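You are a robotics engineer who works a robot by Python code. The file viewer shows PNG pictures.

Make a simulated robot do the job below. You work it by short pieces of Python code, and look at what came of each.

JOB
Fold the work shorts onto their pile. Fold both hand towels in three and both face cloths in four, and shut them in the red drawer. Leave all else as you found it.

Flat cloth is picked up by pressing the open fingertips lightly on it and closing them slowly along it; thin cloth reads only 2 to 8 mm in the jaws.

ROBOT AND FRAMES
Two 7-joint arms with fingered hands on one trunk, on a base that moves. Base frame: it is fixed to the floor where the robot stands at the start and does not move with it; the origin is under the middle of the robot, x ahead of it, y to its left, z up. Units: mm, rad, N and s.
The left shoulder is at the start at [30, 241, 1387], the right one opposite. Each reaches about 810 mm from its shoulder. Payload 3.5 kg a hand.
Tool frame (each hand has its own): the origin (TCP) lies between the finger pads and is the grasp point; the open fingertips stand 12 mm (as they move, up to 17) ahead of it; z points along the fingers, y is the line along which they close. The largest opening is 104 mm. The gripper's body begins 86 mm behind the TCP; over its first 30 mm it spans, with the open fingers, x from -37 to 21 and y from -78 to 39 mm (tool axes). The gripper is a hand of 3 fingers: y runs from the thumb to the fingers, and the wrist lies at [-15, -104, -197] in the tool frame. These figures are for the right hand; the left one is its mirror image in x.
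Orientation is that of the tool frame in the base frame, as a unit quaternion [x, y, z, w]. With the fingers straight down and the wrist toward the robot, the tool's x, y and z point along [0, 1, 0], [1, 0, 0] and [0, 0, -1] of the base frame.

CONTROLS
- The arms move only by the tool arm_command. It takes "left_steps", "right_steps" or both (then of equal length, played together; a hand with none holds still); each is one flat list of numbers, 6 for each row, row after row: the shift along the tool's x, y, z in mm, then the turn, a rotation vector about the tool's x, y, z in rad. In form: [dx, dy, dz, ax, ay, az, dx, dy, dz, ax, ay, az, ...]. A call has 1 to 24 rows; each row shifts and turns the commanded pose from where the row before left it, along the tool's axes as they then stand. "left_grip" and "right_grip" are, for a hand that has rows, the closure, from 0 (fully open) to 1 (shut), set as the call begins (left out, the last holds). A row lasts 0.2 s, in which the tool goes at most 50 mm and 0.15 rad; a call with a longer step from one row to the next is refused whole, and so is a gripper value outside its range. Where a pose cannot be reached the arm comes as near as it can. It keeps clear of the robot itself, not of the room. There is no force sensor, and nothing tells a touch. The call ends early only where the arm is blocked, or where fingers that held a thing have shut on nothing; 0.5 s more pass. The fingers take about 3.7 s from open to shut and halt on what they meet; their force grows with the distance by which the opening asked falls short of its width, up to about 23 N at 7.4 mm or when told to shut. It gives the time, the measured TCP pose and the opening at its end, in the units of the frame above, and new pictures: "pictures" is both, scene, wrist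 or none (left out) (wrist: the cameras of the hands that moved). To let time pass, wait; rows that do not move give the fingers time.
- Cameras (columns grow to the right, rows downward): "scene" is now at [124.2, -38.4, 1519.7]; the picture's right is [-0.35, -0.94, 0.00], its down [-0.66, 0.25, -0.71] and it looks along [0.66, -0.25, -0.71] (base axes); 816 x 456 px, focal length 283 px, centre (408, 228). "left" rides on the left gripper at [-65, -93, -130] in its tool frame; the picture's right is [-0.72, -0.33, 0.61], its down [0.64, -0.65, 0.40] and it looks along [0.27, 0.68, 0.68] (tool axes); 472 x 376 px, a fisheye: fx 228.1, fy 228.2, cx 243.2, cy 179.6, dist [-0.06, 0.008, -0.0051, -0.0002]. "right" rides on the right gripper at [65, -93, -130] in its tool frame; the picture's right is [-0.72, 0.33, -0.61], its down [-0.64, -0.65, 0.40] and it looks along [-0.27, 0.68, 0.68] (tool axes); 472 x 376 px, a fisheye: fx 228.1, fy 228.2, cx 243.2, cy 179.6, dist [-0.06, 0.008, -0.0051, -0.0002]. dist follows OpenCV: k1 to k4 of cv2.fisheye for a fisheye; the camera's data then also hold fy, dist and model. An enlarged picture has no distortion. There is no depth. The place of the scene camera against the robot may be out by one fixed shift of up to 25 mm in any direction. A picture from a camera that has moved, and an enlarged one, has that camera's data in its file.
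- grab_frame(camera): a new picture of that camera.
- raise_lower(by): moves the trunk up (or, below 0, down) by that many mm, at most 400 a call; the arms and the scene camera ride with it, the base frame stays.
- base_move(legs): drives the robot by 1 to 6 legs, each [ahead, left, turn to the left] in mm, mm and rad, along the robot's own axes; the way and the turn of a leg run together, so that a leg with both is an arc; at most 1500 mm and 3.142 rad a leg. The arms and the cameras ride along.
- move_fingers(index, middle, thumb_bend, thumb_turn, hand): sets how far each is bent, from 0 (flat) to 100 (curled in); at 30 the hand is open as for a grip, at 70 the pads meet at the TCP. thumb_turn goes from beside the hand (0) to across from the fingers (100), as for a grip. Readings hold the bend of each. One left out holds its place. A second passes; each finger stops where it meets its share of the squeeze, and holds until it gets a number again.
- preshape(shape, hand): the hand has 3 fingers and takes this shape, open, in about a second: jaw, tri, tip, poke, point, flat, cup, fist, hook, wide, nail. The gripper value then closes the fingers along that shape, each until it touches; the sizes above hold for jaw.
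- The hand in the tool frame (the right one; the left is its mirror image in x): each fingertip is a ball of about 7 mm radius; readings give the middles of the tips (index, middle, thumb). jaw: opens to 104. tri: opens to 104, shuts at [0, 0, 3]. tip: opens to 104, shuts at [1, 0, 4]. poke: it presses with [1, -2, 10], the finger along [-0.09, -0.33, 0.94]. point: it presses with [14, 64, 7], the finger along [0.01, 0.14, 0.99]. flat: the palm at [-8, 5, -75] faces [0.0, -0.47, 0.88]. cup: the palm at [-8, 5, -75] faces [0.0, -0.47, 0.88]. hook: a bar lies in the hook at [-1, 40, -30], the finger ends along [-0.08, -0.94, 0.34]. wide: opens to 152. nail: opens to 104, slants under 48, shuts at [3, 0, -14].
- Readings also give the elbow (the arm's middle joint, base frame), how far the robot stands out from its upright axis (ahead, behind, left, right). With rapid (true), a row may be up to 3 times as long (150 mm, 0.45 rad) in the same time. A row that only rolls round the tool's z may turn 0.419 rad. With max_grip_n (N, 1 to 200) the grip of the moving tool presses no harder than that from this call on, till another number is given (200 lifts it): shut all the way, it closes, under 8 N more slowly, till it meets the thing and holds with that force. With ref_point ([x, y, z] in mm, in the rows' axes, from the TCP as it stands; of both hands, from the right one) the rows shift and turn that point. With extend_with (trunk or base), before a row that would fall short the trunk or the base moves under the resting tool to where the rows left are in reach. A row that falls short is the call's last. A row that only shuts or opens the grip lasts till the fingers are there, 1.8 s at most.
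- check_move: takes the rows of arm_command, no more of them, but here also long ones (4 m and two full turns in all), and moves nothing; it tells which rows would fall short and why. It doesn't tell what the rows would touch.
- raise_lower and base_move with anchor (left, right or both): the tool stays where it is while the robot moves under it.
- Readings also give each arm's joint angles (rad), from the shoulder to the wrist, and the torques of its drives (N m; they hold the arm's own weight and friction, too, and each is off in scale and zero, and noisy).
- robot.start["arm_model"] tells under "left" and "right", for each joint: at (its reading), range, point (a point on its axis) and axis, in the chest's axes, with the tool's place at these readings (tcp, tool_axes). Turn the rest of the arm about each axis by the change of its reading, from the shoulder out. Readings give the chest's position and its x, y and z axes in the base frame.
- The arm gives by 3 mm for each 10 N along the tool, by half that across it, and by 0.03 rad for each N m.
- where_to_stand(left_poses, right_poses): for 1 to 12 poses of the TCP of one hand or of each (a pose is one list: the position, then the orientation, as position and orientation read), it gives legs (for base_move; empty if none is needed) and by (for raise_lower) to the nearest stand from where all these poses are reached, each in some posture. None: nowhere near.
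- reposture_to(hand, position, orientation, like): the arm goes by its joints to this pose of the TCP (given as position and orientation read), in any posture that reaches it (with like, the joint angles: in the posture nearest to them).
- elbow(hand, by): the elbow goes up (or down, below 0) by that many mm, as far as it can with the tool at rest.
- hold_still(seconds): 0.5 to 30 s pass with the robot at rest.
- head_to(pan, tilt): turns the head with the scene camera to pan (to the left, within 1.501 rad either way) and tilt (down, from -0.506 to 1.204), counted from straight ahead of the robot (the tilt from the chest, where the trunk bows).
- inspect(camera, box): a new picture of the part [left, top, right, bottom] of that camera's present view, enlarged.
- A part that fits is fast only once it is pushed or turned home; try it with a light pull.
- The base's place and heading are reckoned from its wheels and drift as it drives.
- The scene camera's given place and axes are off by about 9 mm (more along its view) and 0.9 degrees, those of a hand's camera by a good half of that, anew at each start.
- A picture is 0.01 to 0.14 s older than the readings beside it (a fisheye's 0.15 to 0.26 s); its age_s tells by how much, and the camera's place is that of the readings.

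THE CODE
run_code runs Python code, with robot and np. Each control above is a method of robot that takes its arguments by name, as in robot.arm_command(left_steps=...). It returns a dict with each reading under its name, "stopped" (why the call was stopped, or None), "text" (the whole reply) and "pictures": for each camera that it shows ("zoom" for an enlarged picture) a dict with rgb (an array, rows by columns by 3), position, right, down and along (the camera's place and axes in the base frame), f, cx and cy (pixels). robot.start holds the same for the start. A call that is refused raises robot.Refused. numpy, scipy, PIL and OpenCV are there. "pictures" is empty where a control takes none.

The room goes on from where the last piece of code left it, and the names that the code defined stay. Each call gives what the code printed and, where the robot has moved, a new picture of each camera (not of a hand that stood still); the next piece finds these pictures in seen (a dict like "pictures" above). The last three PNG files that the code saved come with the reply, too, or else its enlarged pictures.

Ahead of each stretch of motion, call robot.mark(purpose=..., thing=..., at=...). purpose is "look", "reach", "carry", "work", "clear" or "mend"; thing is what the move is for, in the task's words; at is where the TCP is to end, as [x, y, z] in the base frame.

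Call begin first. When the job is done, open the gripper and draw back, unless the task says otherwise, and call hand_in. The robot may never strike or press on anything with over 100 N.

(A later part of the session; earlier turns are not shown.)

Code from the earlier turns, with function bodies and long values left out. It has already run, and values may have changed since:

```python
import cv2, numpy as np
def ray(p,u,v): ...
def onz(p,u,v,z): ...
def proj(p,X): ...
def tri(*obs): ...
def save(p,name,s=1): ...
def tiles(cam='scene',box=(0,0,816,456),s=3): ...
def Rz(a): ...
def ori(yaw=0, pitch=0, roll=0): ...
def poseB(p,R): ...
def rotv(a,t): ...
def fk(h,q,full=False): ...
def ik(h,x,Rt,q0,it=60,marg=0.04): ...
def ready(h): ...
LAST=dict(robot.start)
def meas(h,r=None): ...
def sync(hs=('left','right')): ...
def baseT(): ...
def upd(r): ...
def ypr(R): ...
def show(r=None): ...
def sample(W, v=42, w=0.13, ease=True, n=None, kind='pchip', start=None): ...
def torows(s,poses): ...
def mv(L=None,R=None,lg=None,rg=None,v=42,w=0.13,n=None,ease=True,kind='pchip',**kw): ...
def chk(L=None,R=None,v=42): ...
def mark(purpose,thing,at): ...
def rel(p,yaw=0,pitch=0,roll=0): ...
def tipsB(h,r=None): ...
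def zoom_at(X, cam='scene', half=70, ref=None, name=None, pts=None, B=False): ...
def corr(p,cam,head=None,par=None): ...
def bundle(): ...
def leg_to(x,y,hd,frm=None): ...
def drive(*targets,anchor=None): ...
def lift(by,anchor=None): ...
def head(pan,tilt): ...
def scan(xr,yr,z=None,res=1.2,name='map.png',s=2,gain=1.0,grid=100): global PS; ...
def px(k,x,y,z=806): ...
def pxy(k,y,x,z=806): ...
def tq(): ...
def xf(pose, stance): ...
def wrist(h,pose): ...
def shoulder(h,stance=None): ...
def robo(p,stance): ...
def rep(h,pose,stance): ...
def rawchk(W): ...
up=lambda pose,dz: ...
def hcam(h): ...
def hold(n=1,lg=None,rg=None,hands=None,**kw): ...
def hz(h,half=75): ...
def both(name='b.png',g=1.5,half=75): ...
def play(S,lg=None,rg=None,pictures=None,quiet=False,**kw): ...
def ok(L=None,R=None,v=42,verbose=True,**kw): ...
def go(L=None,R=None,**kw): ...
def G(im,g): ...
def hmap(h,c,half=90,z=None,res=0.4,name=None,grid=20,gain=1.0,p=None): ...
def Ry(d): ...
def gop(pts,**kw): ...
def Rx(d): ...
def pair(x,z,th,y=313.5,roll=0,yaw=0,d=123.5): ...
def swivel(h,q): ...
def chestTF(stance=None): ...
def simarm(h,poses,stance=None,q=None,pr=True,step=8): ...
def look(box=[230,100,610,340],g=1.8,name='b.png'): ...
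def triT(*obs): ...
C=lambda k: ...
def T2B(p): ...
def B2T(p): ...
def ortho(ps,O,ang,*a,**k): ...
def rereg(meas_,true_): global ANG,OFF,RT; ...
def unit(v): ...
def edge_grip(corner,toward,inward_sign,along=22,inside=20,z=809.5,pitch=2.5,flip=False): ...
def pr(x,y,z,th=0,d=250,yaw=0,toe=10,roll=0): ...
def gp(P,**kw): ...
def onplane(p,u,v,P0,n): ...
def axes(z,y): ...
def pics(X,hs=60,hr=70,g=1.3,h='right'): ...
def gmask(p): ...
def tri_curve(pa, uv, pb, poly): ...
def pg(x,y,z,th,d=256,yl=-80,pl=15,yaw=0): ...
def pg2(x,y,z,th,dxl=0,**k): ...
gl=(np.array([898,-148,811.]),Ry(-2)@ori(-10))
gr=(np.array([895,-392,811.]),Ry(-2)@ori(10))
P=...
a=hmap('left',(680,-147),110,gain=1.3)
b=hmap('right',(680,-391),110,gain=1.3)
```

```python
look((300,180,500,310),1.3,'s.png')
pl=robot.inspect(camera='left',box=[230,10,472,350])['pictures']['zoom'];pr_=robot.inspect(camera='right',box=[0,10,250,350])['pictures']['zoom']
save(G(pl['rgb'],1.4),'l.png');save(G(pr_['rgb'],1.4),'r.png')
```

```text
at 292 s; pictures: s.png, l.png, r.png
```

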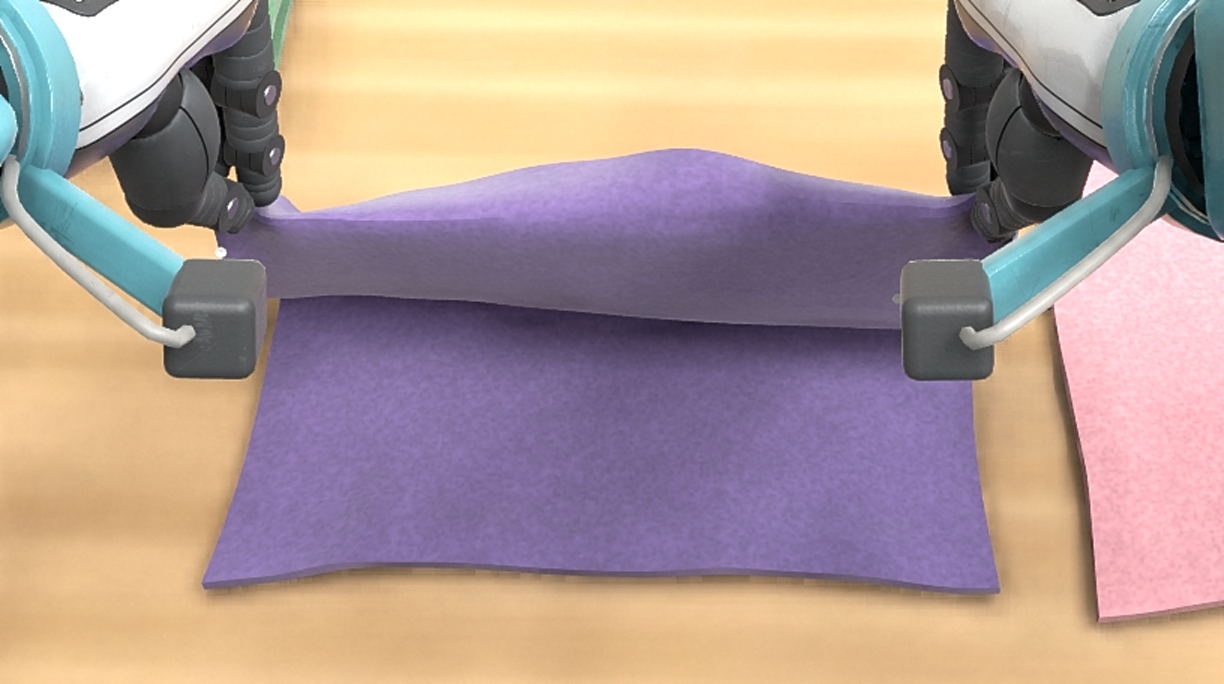

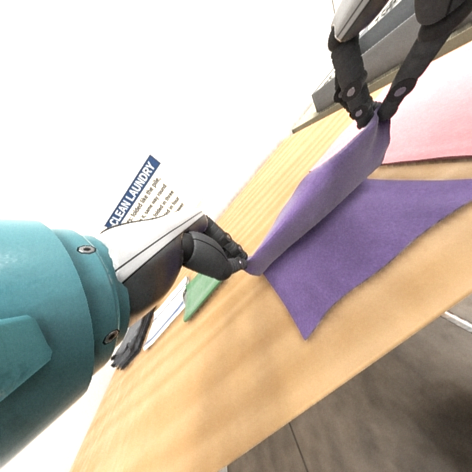

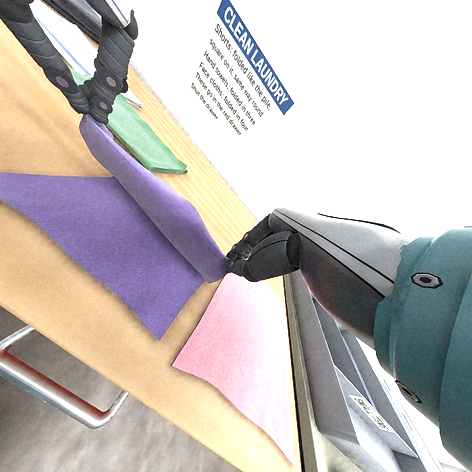

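```python
mark('work','purple face cloth',(645,-135,835))
gp([pr(690,-262,900,28,252,-0.3),pr(660,-261,868,40,253,-0.1),pr(646,-260,845,45,253,0)],v=25)
both('b.png',1.3)
look((300,200,500,330),1.2,'s.png')
a=hmap('left',(680,-147),110,gain=1.3);b=hmap('right',(680,-391),110,gain=1.3)
save(np.hstack([a,b]),'h.png')
```

```text
t=293.8 base 216 -269 0.2 chest [ 273.1 -267.3 1165.8] bow 0.162
  left [ 645.1 -133.8  844.9] ypr [-14.   44.3   9.6] dev [-0.9 -0.3 -0.1] open 0.0 elbow [273.4 128.  903. ] q [0.01, 0.61, -0.82, 2.28, -0.99, -0.92, 1.16]
  right [ 645.2 -386.2  844.5] ypr [13.8 44.3 -9.8] dev [-0.8  0.3 -0.5] open 0.0 elbow [ 502.5 -669.6 1016. ] q [1.18, 0.65, -2.13, 2.26, -0.74, -1.74, 1.78]
at 294 s; pictures: scene, right, left, b.png, s.png, h.png
```

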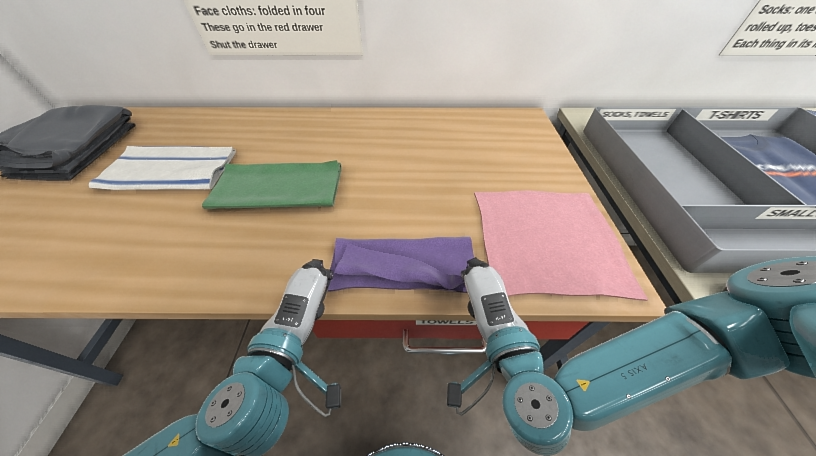

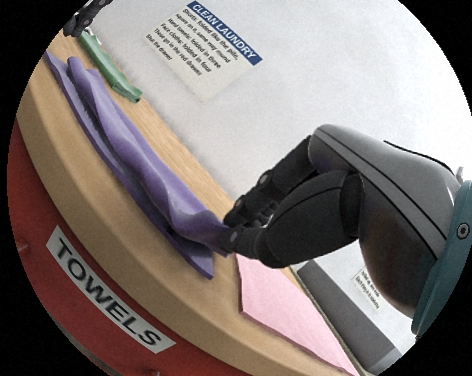

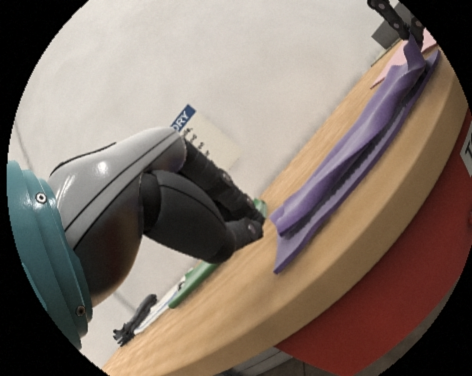

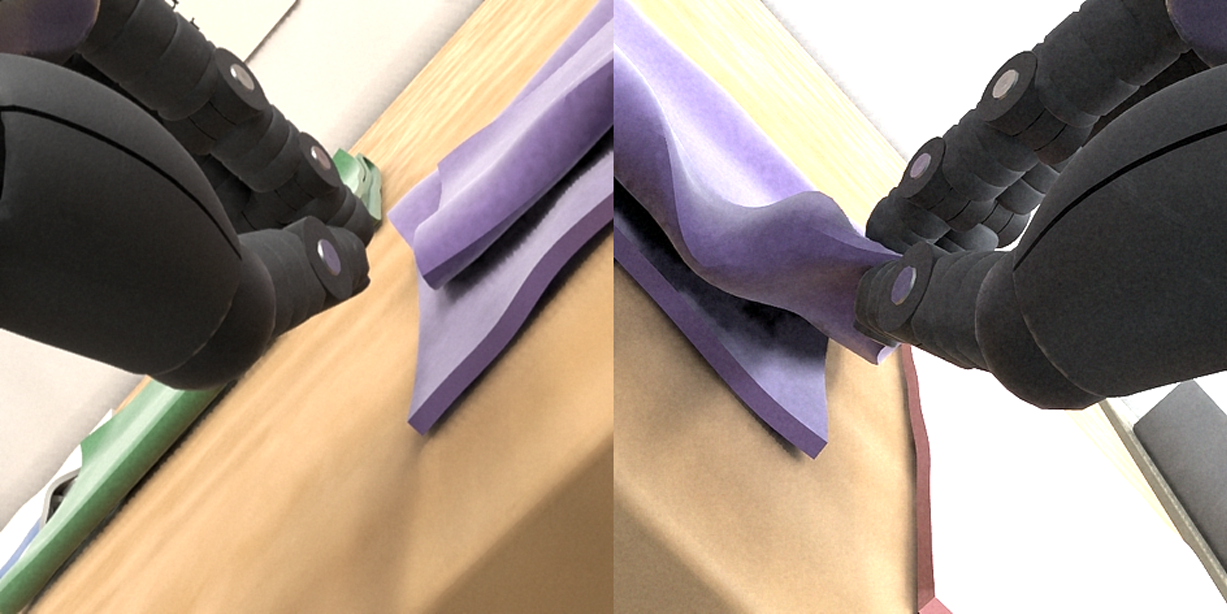

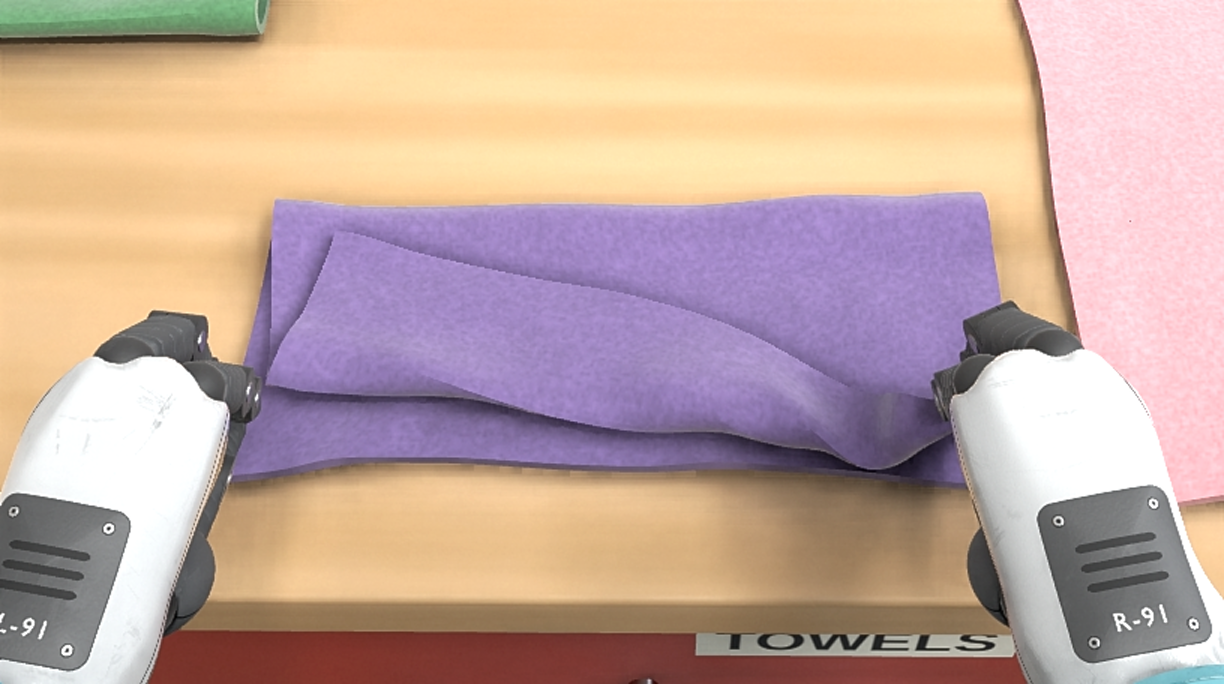

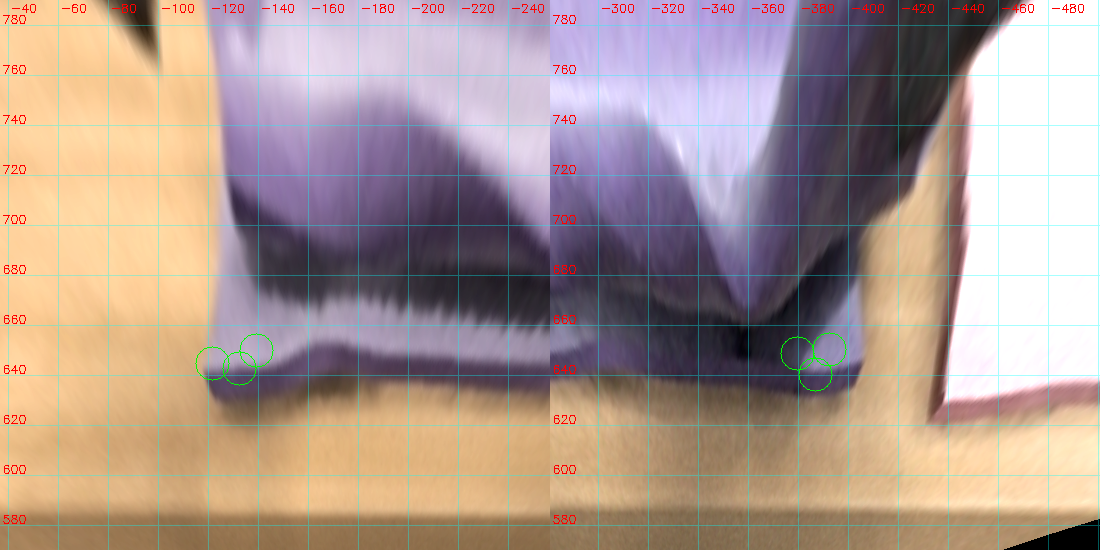

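```python
scan((580,860),(-460,-60),z=812,res=0.35,name='map.png',grid=20,s=4)
pl=robot.inspect(camera='left',box=[250,30,450,290])['pictures']['zoom'];pr_=robot.inspect(camera='right',box=[30,30,260,290])['pictures']['zoom']
save(G(pl['rgb'],1.2),'l.png',2);save(G(pr_['rgb'],1.2),'r.png',2)
```

```text
at 294 s; pictures: map.png, l.png, r.png
```

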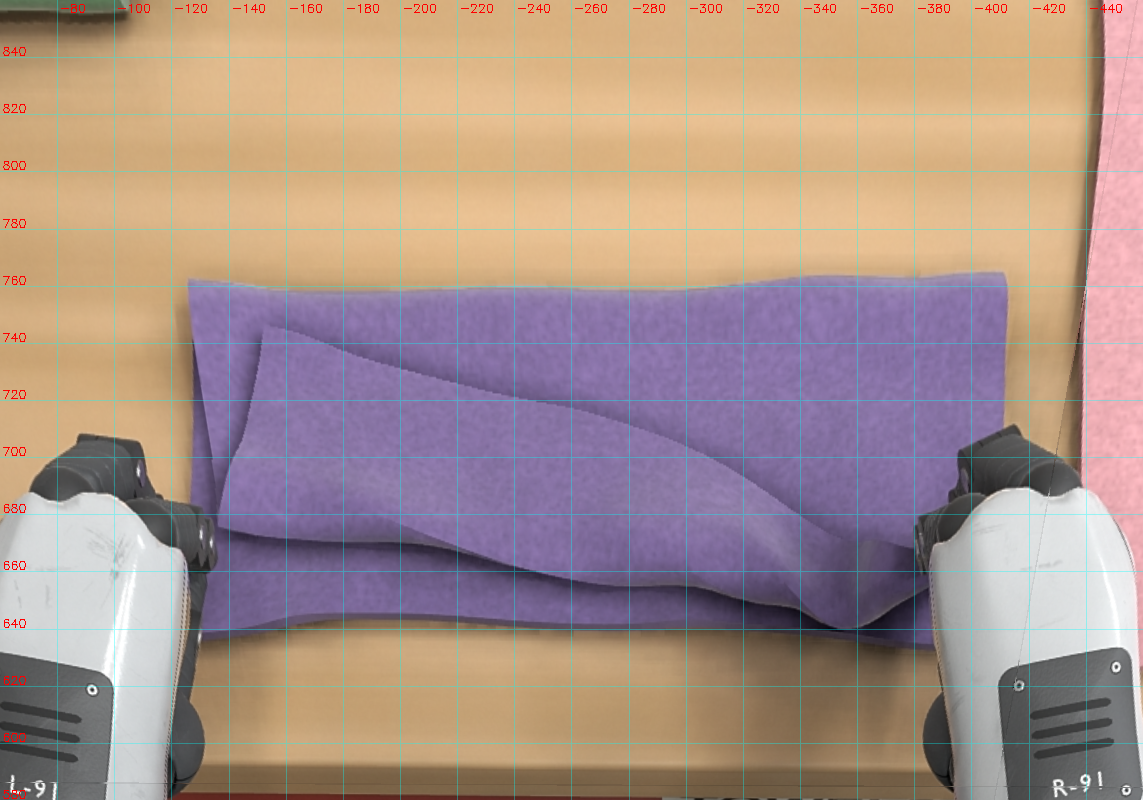

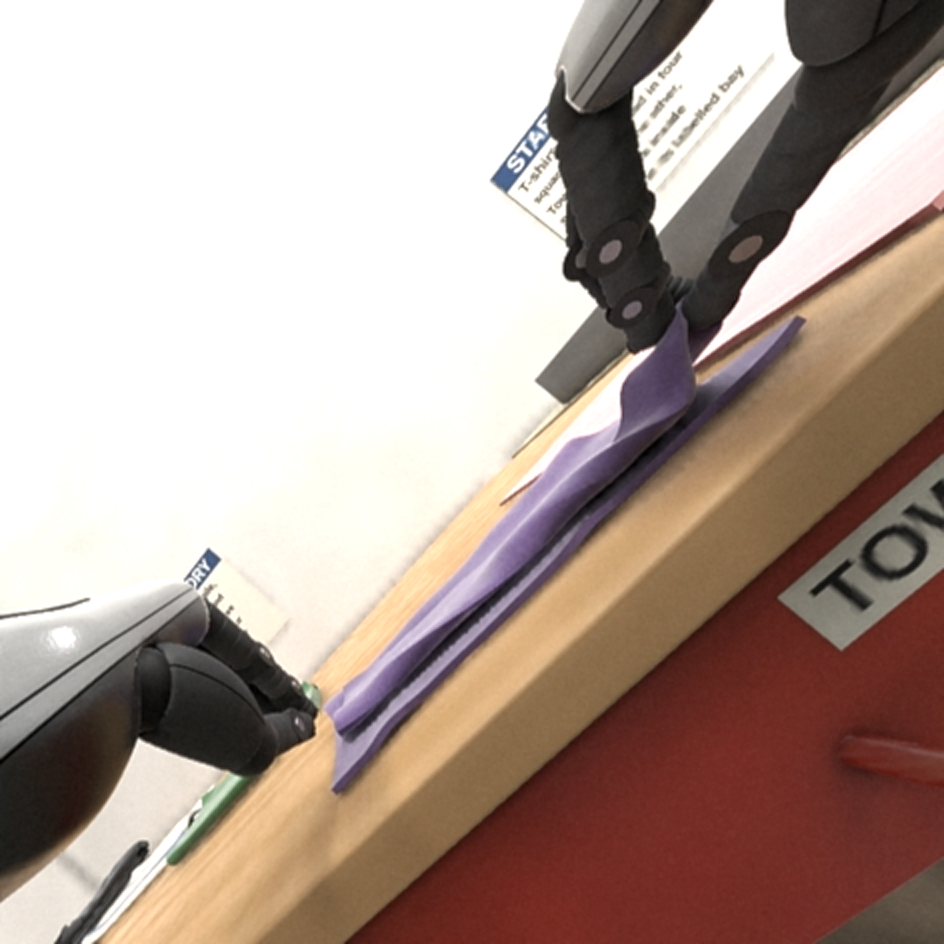

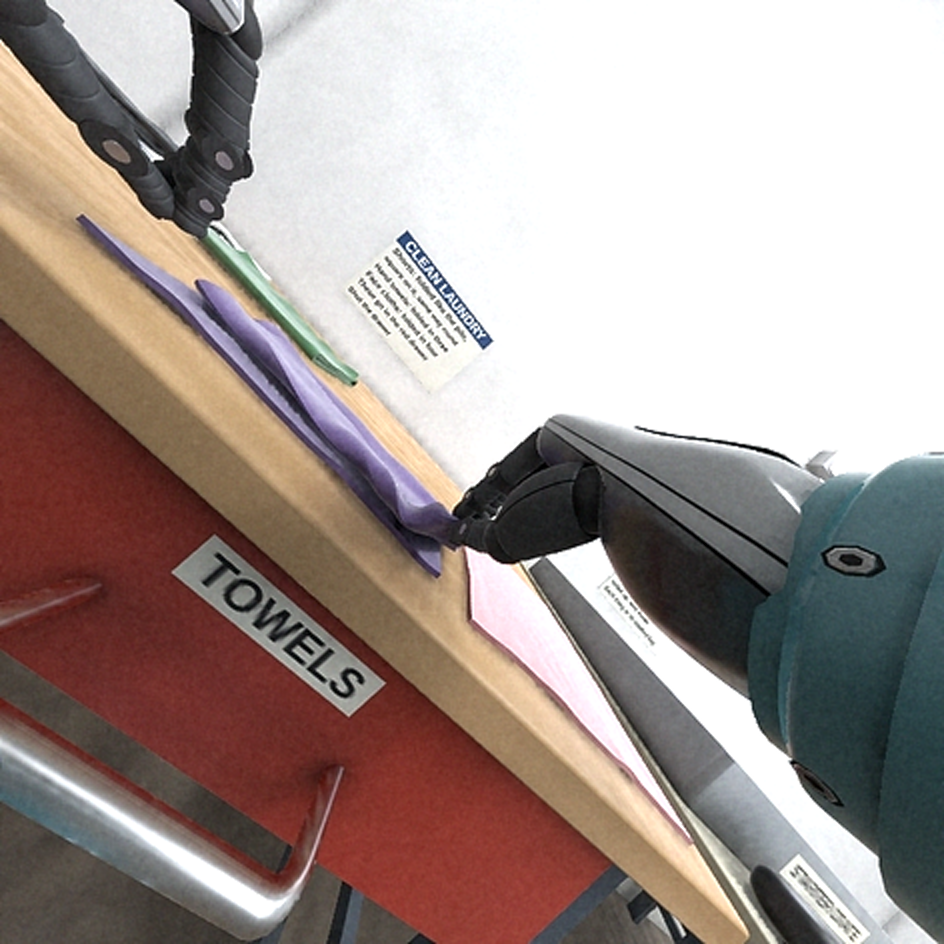

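```python
mark('mend','purple face cloth',(722,-166,860))
go(L=[(np.array([675,-148,875.]),ori(-15,22)),(np.array([720,-165,862.]),ori(-17,-4))],lg=0.72,v=35)
zl=zoom_at((735,-160,815),'left',55);zr=zoom_at((735,-160,815),'right',40);zs=zoom_at((720,-160,815),'scene',45)
save(G(zl['rgb'],1.3),'l.png',2);save(G(zr['rgb'],1.3),'r.png',2);save(G(zs['rgb'],1.1),'s.png',1)
zl,zr,zs=corr(zl,'left'),corr(zr,'right'),corr(zs,'scene')
```

```text
t=295.9 base 216 -269 0.2 chest [ 272.8 -267.3 1166.3] bow 0.161
  left [ 718.9 -165.5  862.5] ypr [-17.2  -3.9  -0.2] dev [-1.1 -0.5  0.5] open 30.7 elbow [479.3  74.7 947. ] q [0.8, 0.41, -0.74, 1.96, 0.47, -1.61, 0.58]
  right [ 645.1 -386.2  845. ] ypr [13.8 44.3 -9.8] dev [-0.9  0.3 -0. ] open 0.0 elbow [ 501.6 -669.9 1016. ] q [1.18, 0.65, -2.13, 2.26, -0.74, -1.74, 1.78]
at 296 s; pictures: scene, left, l.png, r.png, s.png
```

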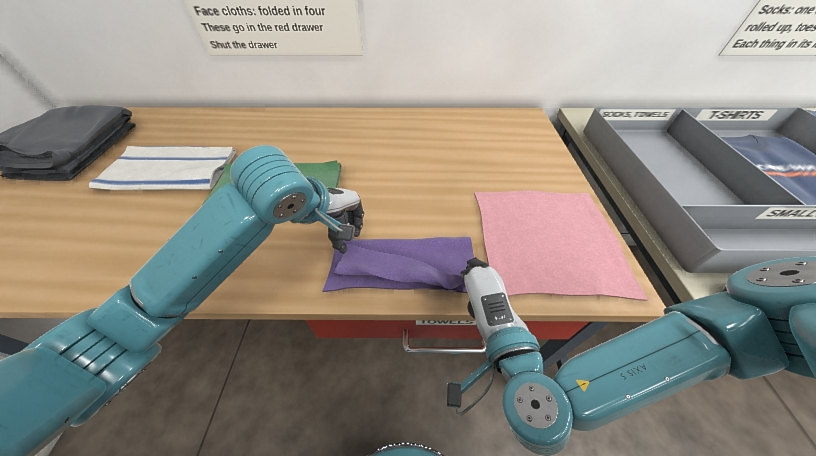

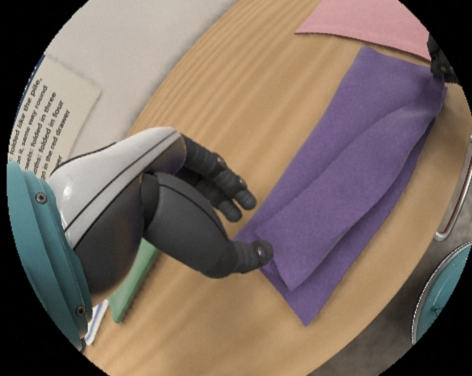

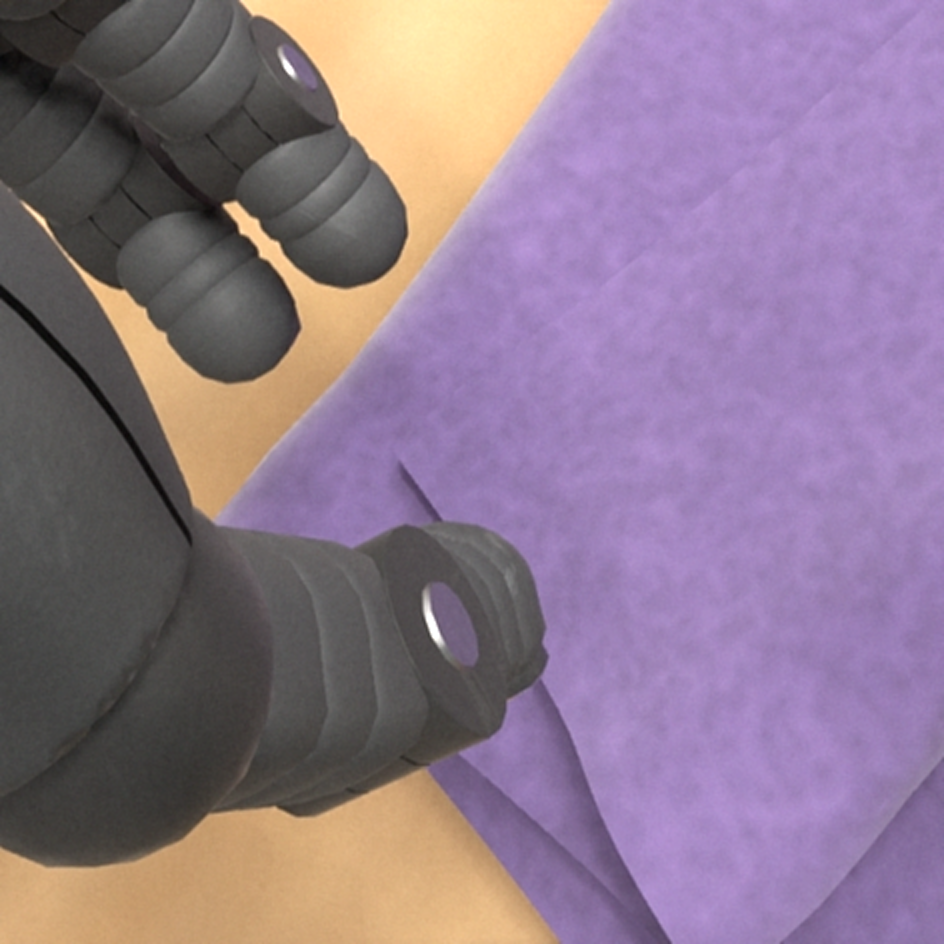

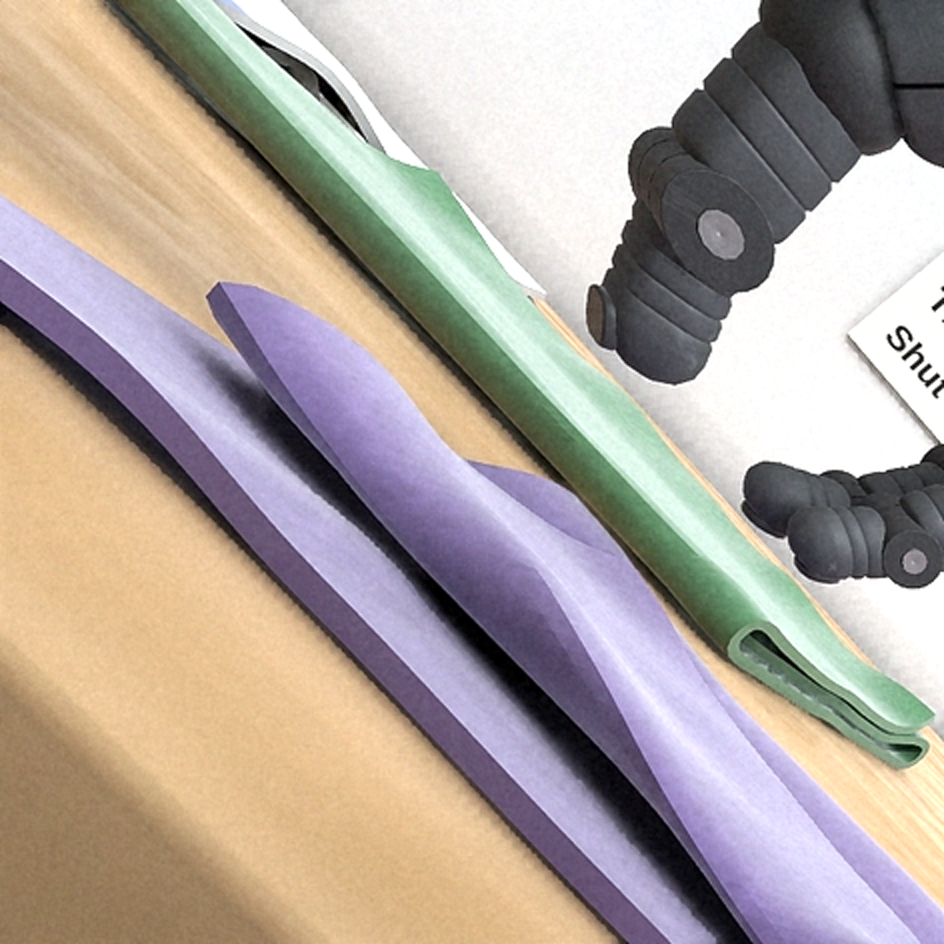

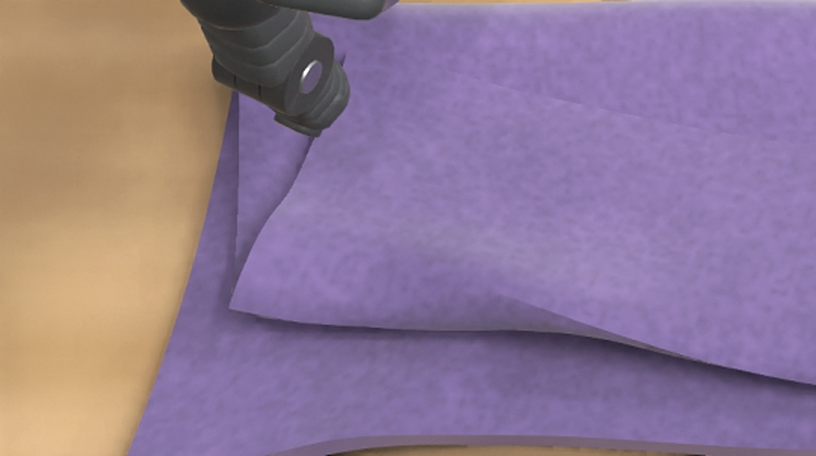

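```python
print(triT((zl,200.5,230),(zs,346,53)))
print(triT((zr,109,142),(zs,230,309)))
for X in [(760,-126,812),(744,-152,817),(740,-152,820),(640,-119,804)]:
    print(X,proj(zr,T2B(X))*2,proj(zl,T2B(X))*2,proj(zs,T2B(X)))
print([B2T(t).round(1) for t in tipsB('left')]);print([proj(zr,t)*2 for t in tipsB('left')])
```

```text
(array([ 725.1, -158.4,  836.6]), [0.0, 0.0])
(array([ 673.2, -138.6,  817.4]), [1.0, 1.0])
(760, -126, 812) [551.6 529.7] [210.1 524.4] [244.7  -1.7]
(744, -152, 817) [603.2 573.2] [367.2 438.1] [343.   39.2]
(740, -152, 820) [600.6 555.9] [372.5 452.6] [338.5  45.1]
(640, -119, 804) [-335.   -15.6] [ 890.  1420.5] [124.1 479.3]
[array([ 737.1, -177.6,  857.8]), array([ 742.8, -161.4,  856.3]), array([ 697.3, -158.1,  861.4])]
[array([807.4, 536.4]), array([762.6, 494.7]), array([631.4, 321.4])]
at 296 s; pictures: none, as the robot has not moved
```

```python
mark('mend','purple face cloth',(728,-167,823))
go(L=[(np.array([728,-167,840.]),ori(-17,-4)),(np.array([728,-167,822.5]),ori(-17,-4))],v=20)
a=hz('left',60);zr=zoom_at((735,-160,815),'right',40)
hold(6,lg=1)
b=hz('left',60);zr2=zoom_at((735,-160,815),'right',40)
go(L=[(np.array([729,-165,845.]),ori(-15,0))],v=15)
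c=hz('left',60);zr3=zoom_at((735,-160,815),'right',40)
save(G(np.vstack([np.hstack([a,b,c]),np.hstack([zr['rgb'],zr2['rgb'],zr3['rgb']])]),1.3),'b.png')
look((300,200,500,330),1.2,'s.png');
```

```text
t=297.0 base 216 -269 0.2 chest [ 272.8 -267.4 1166.3] bow 0.161
  left [ 727.4 -167.6  822.7] ypr [-17.2  -3.8  -0.2] dev [-0.6 -0.6  0.2] open 30.7 elbow [467.7  71.2 936. ] q [0.75, 0.4, -0.77, 1.87, 0.42, -1.48, 0.56]
  right [ 645.2 -386.4  845. ] ypr [13.8 44.3 -9.8] dev [-0.8  0.1 -0. ] open 0.0 elbow [ 501.6 -669.9 1016. ] q [1.18, 0.65, -2.13, 2.26, -0.74, -1.74, 1.78]
t=299.8 base 216 -269 0.2 chest [ 272.8 -267.3 1166.3] bow 0.161
  left [ 727.5 -167.5  823.7] ypr [-17.2  -3.7  -0.3] dev [-0.5 -0.5  1.2] open 0.0 elbow [468.7  71.6 937. ] q [0.75, 0.4, -0.77, 1.87, 0.42, -1.49, 0.56]
  right [ 645.2 -386.3  845. ] ypr [13.8 44.3 -9.8] dev [-0.8  0.2 -0. ] open 0.0 elbow [ 501.6 -669.9 1016. ] q [1.18, 0.65, -2.13, 2.26, -0.74, -1.74, 1.78]
t=300.8 base 216 -269 0.2 chest [ 273.  -267.4 1166.3] bow 0.162
  left [ 728.4 -165.3  844.9] ypr [-15.1  -0.2  -0.2] dev [-0.6 -0.3 -0.1] open 0.0 elbow [465.9  75.8 937. ] q [0.74, 0.41, -0.75, 1.95, 0.37, -1.51, 0.61]
  right [ 645.4 -386.3  845. ] ypr [13.8 44.3 -9.8] dev [-0.6  0.2 -0. ] open 0.0 elbow [ 501.6 -669.9 1016. ] q [1.18, 0.65, -2.13, 2.26, -0.74, -1.74, 1.78]
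at 301 s; pictures: scene, left, b.png, s.png
```

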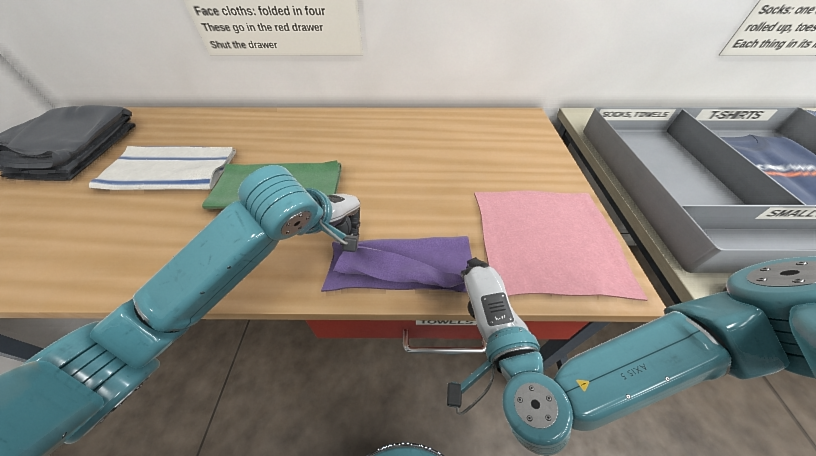

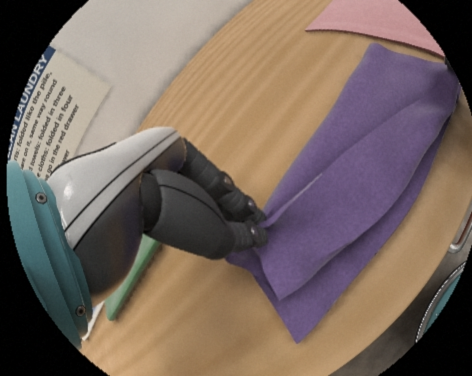

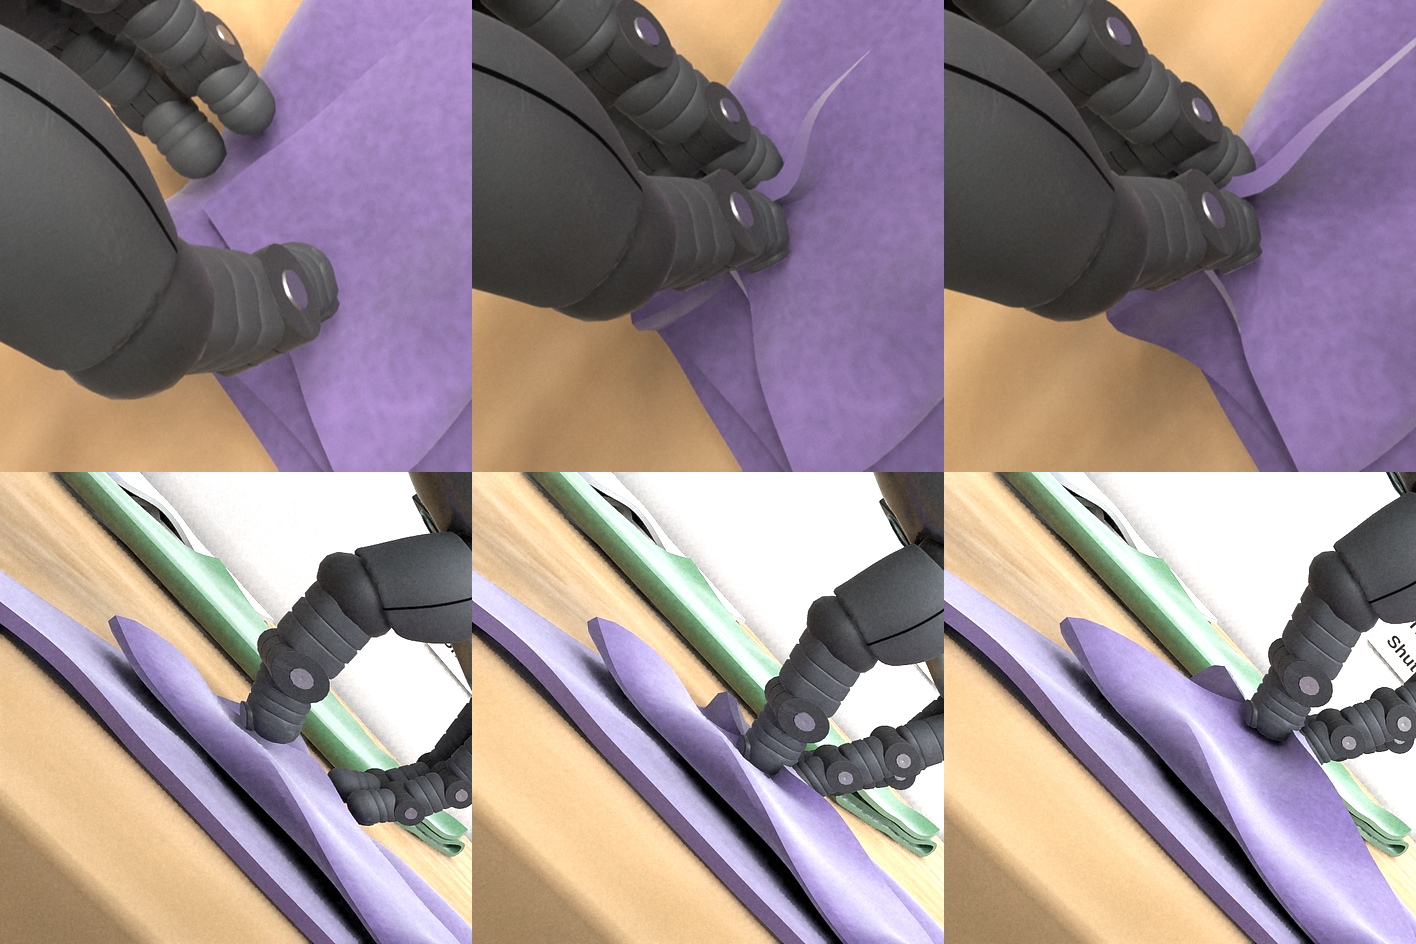

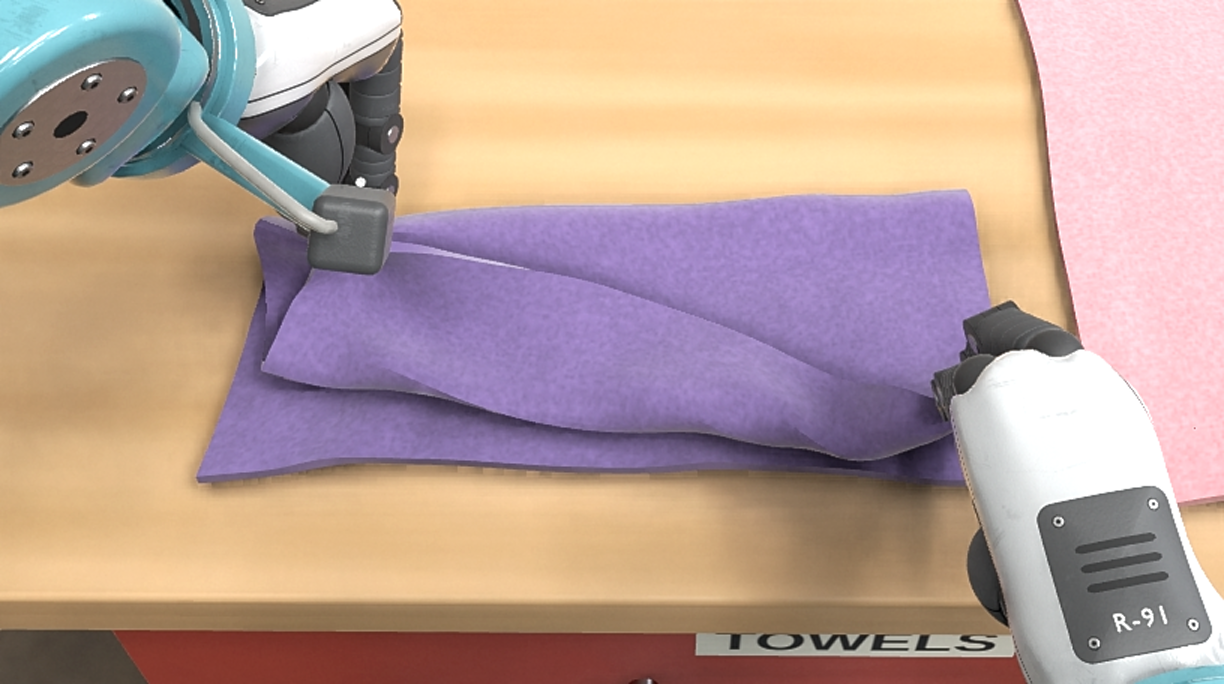

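```python
zl=zoom_at((735,-160,835),'left',40);zr=zoom_at((735,-160,835),'right',32);zs=zoom_at((720,-150,825),'scene',35)
save(G(zl['rgb'],1.4),'l.png',2);save(G(zr['rgb'],1.3),'r.png',2);save(G(zs['rgb'],1.2),'s.png',1)
zl,zr,zs=corr(zl,'left'),corr(zr,'right'),corr(zs,'scene')
```

```text
at 301 s; pictures: l.png, r.png, s.png
```

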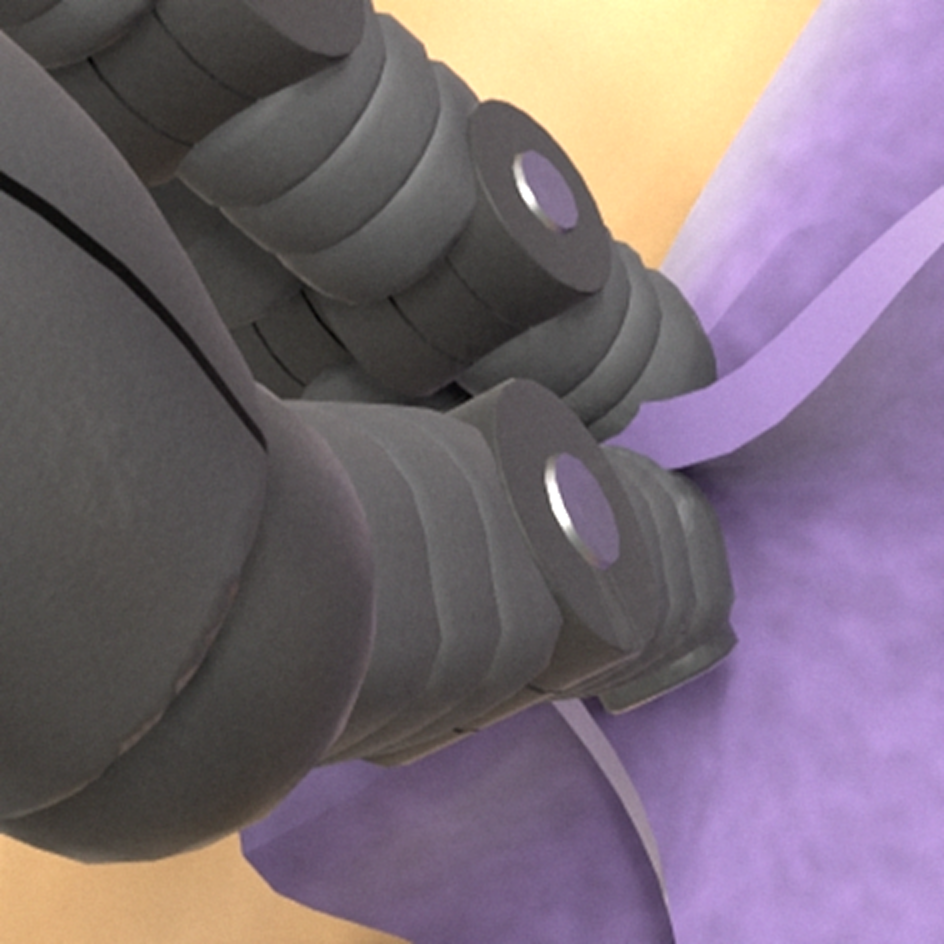

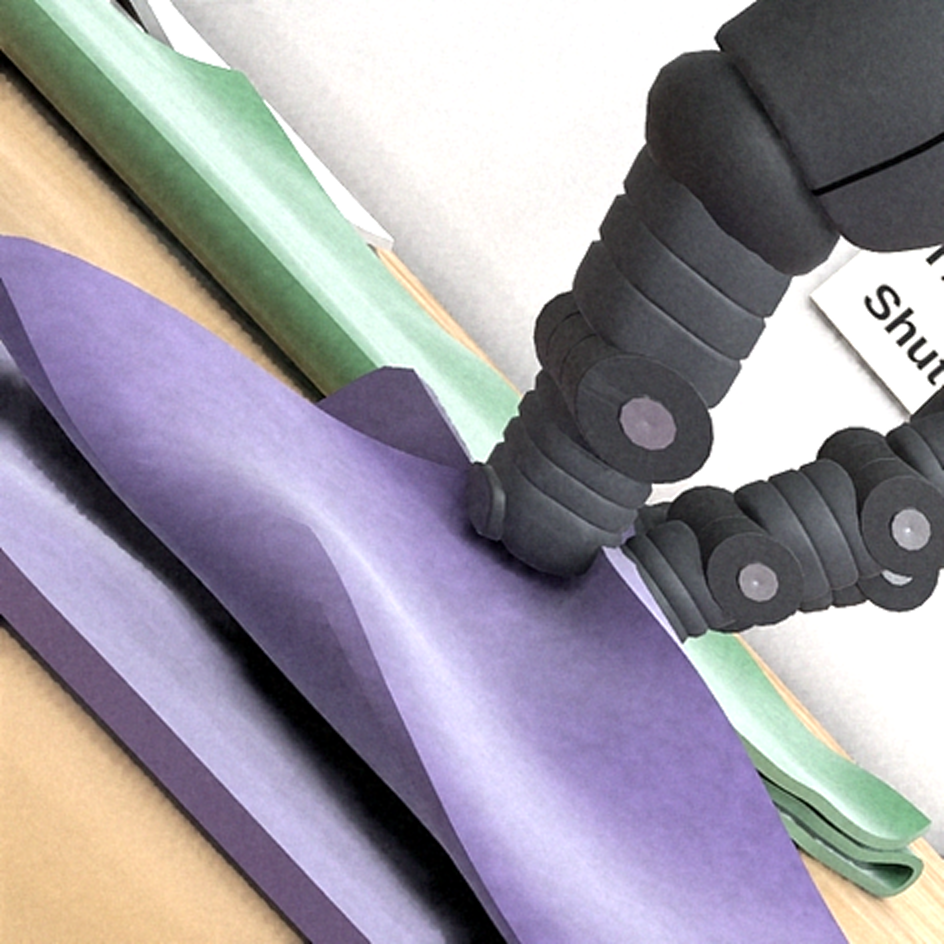

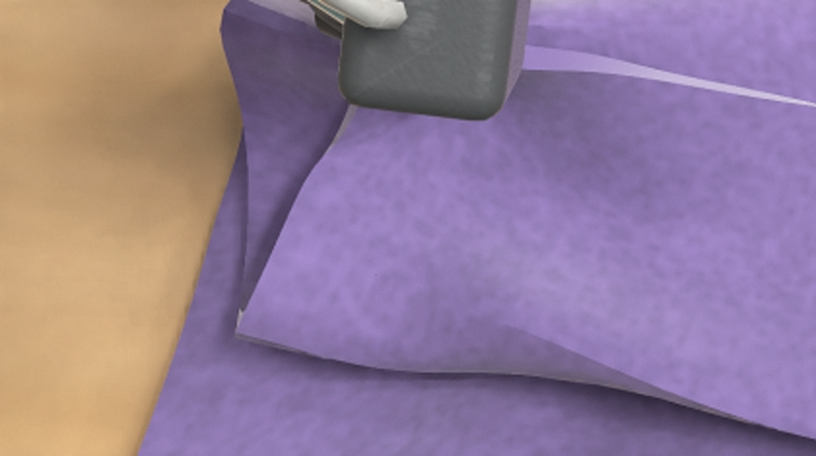

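```python
print({k:v for k,v in LAST.items() if 'bend' in k or 'finger' in k or 'tip' in k})
r=upd(robot.move_fingers(middle=48,hand='left'))
print({k:v for k,v in r.items() if 'bend' in k or 'finger' in k or 'tip' in k})
zl=zoom_at((735,-160,835),'left',55);zr=zoom_at((735,-160,835),'right',32)
save(G(np.hstack([zl['rgb'],zr['rgb']]),1.4),'l.png',1.4);look((300,200,500,330),1.2,'s.png');
```

```text
{'left_bend': [70.0, 71.0, 70.0, 100.0], 'left_fingertips': [[-6.6, 1.6, 4.3], [7.4, 1.4, 4.3], [-0.4, -9.7, 4.2]], 'right_bend': [70.0, 71.0, 70.0, 100.0], 'right_fingertips': [[6.0, 1.7, 4.4], [-7.0, 1.5, 4.2], [0.9, -10.9, 4.0]]}
{'left_bend': [70.0, 53.0, 70.0, 100.0], 'left_fingertips': [[-6.6, 1.6, 4.3], [11.8, 29.1, 3.8], [2.1, -6.9, 3.2]], 'right_bend': [70.0, 71.0, 70.0, 100.0], 'right_fingertips': [[6.0, 1.7, 4.4], [-7.0, 1.5, 4.2], [0.9, -10.9, 4.0]]}
at 302 s; pictures: scene, l.png, s.png
```

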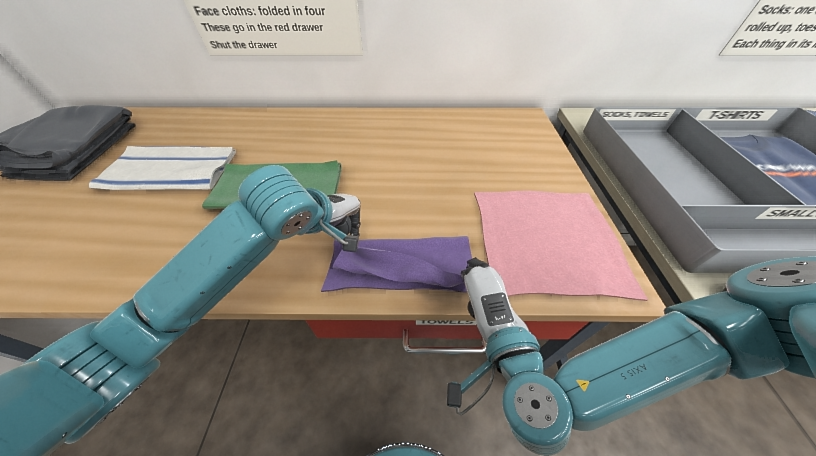

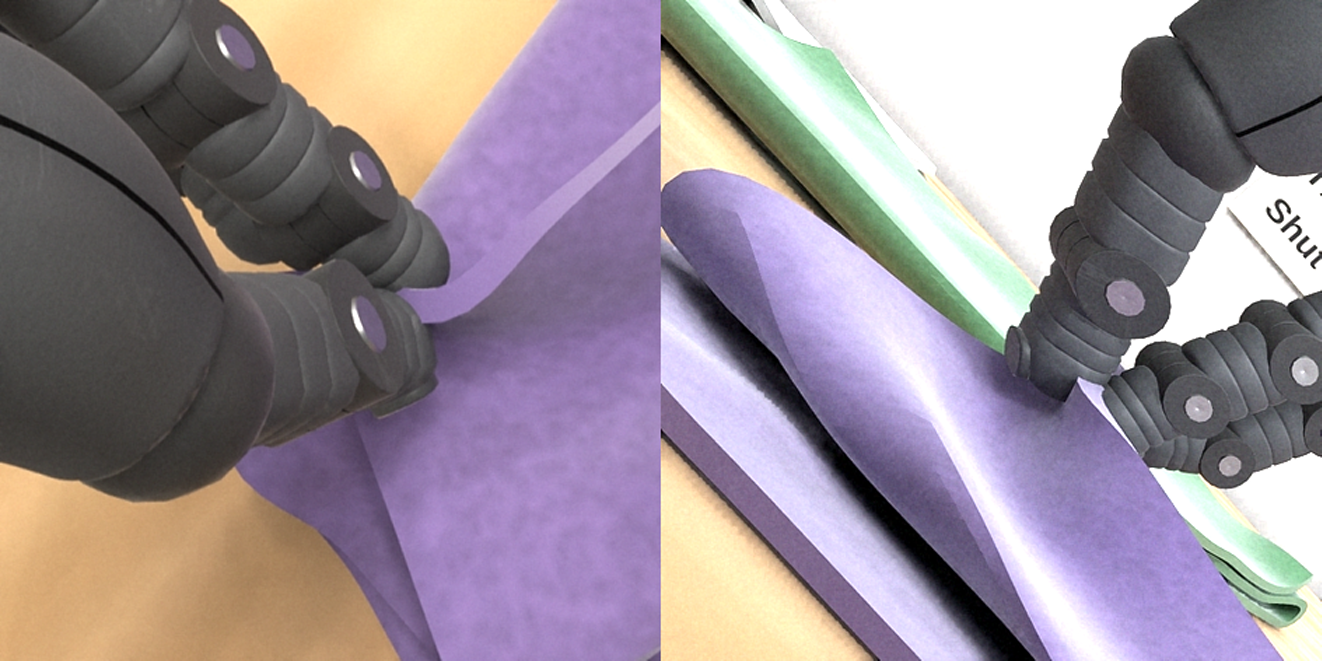

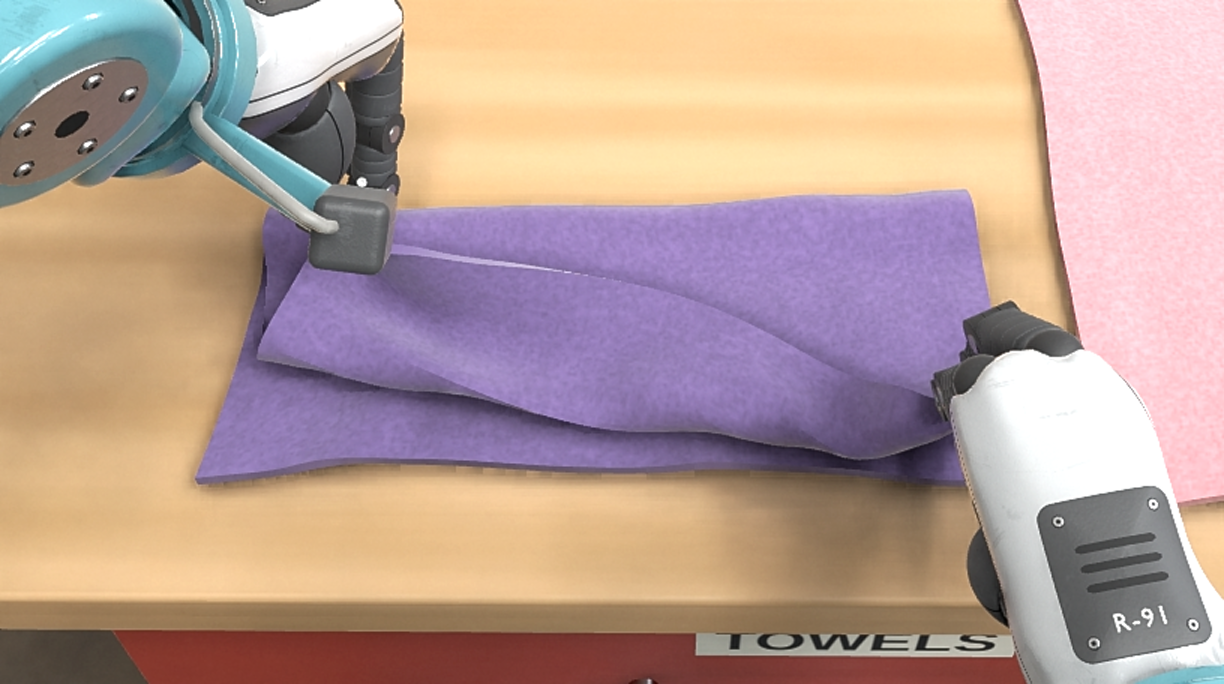

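```python
r=upd(robot.move_fingers(middle=76,hand='left'));print(r['left_bend'],r['left_fingertips'])
mark('mend','purple face cloth',(785,-143,945))
a1=pr(745,-268,900,12,232,0);a2=pr(785,-262,945,15,238,0)
go([(np.array([745,-155,890.]),Ry(8)@ori(-12)),a2[0]],[(np.array([705,-384,895.]),Ry(28)@ori(10)),a2[1]],v=22)
both('b.png',1.3,110)
scan((580,960),(-460,-60),z=804,res=0.45,name='map.png',grid=20,s=3)
```

```text
[70.0, 73.0, 70.0, 100.0] [[-6.6, 1.6, 4.3], [11.1, 4.0, -2.7], [2.1, -6.9, 3.2]]
t=305.6 base 216 -269 0.2 chest [ 272.8 -267.3 1166.5] bow 0.161
  left [ 784.5 -143.   945.4] ypr [-10.4  14.6   2.7] dev [-0.5  0.   0.4] open 0.0 elbow [493.2  80.1 963. ] q [0.87, 0.42, -0.68, 2.02, 0.27, -1.52, 0.63]
  right [ 784.6 -380.7  945.7] ypr [10.2 15.1 -2.9] dev [-0.4  0.3  0.7] open 0.0 elbow [ 544.2 -674.6 1148. ] q [1.69, 0.68, -1.7, 2.01, 0.56, -1.21, 1.39]
at 306 s; pictures: scene, right, left, b.png, map.png
```

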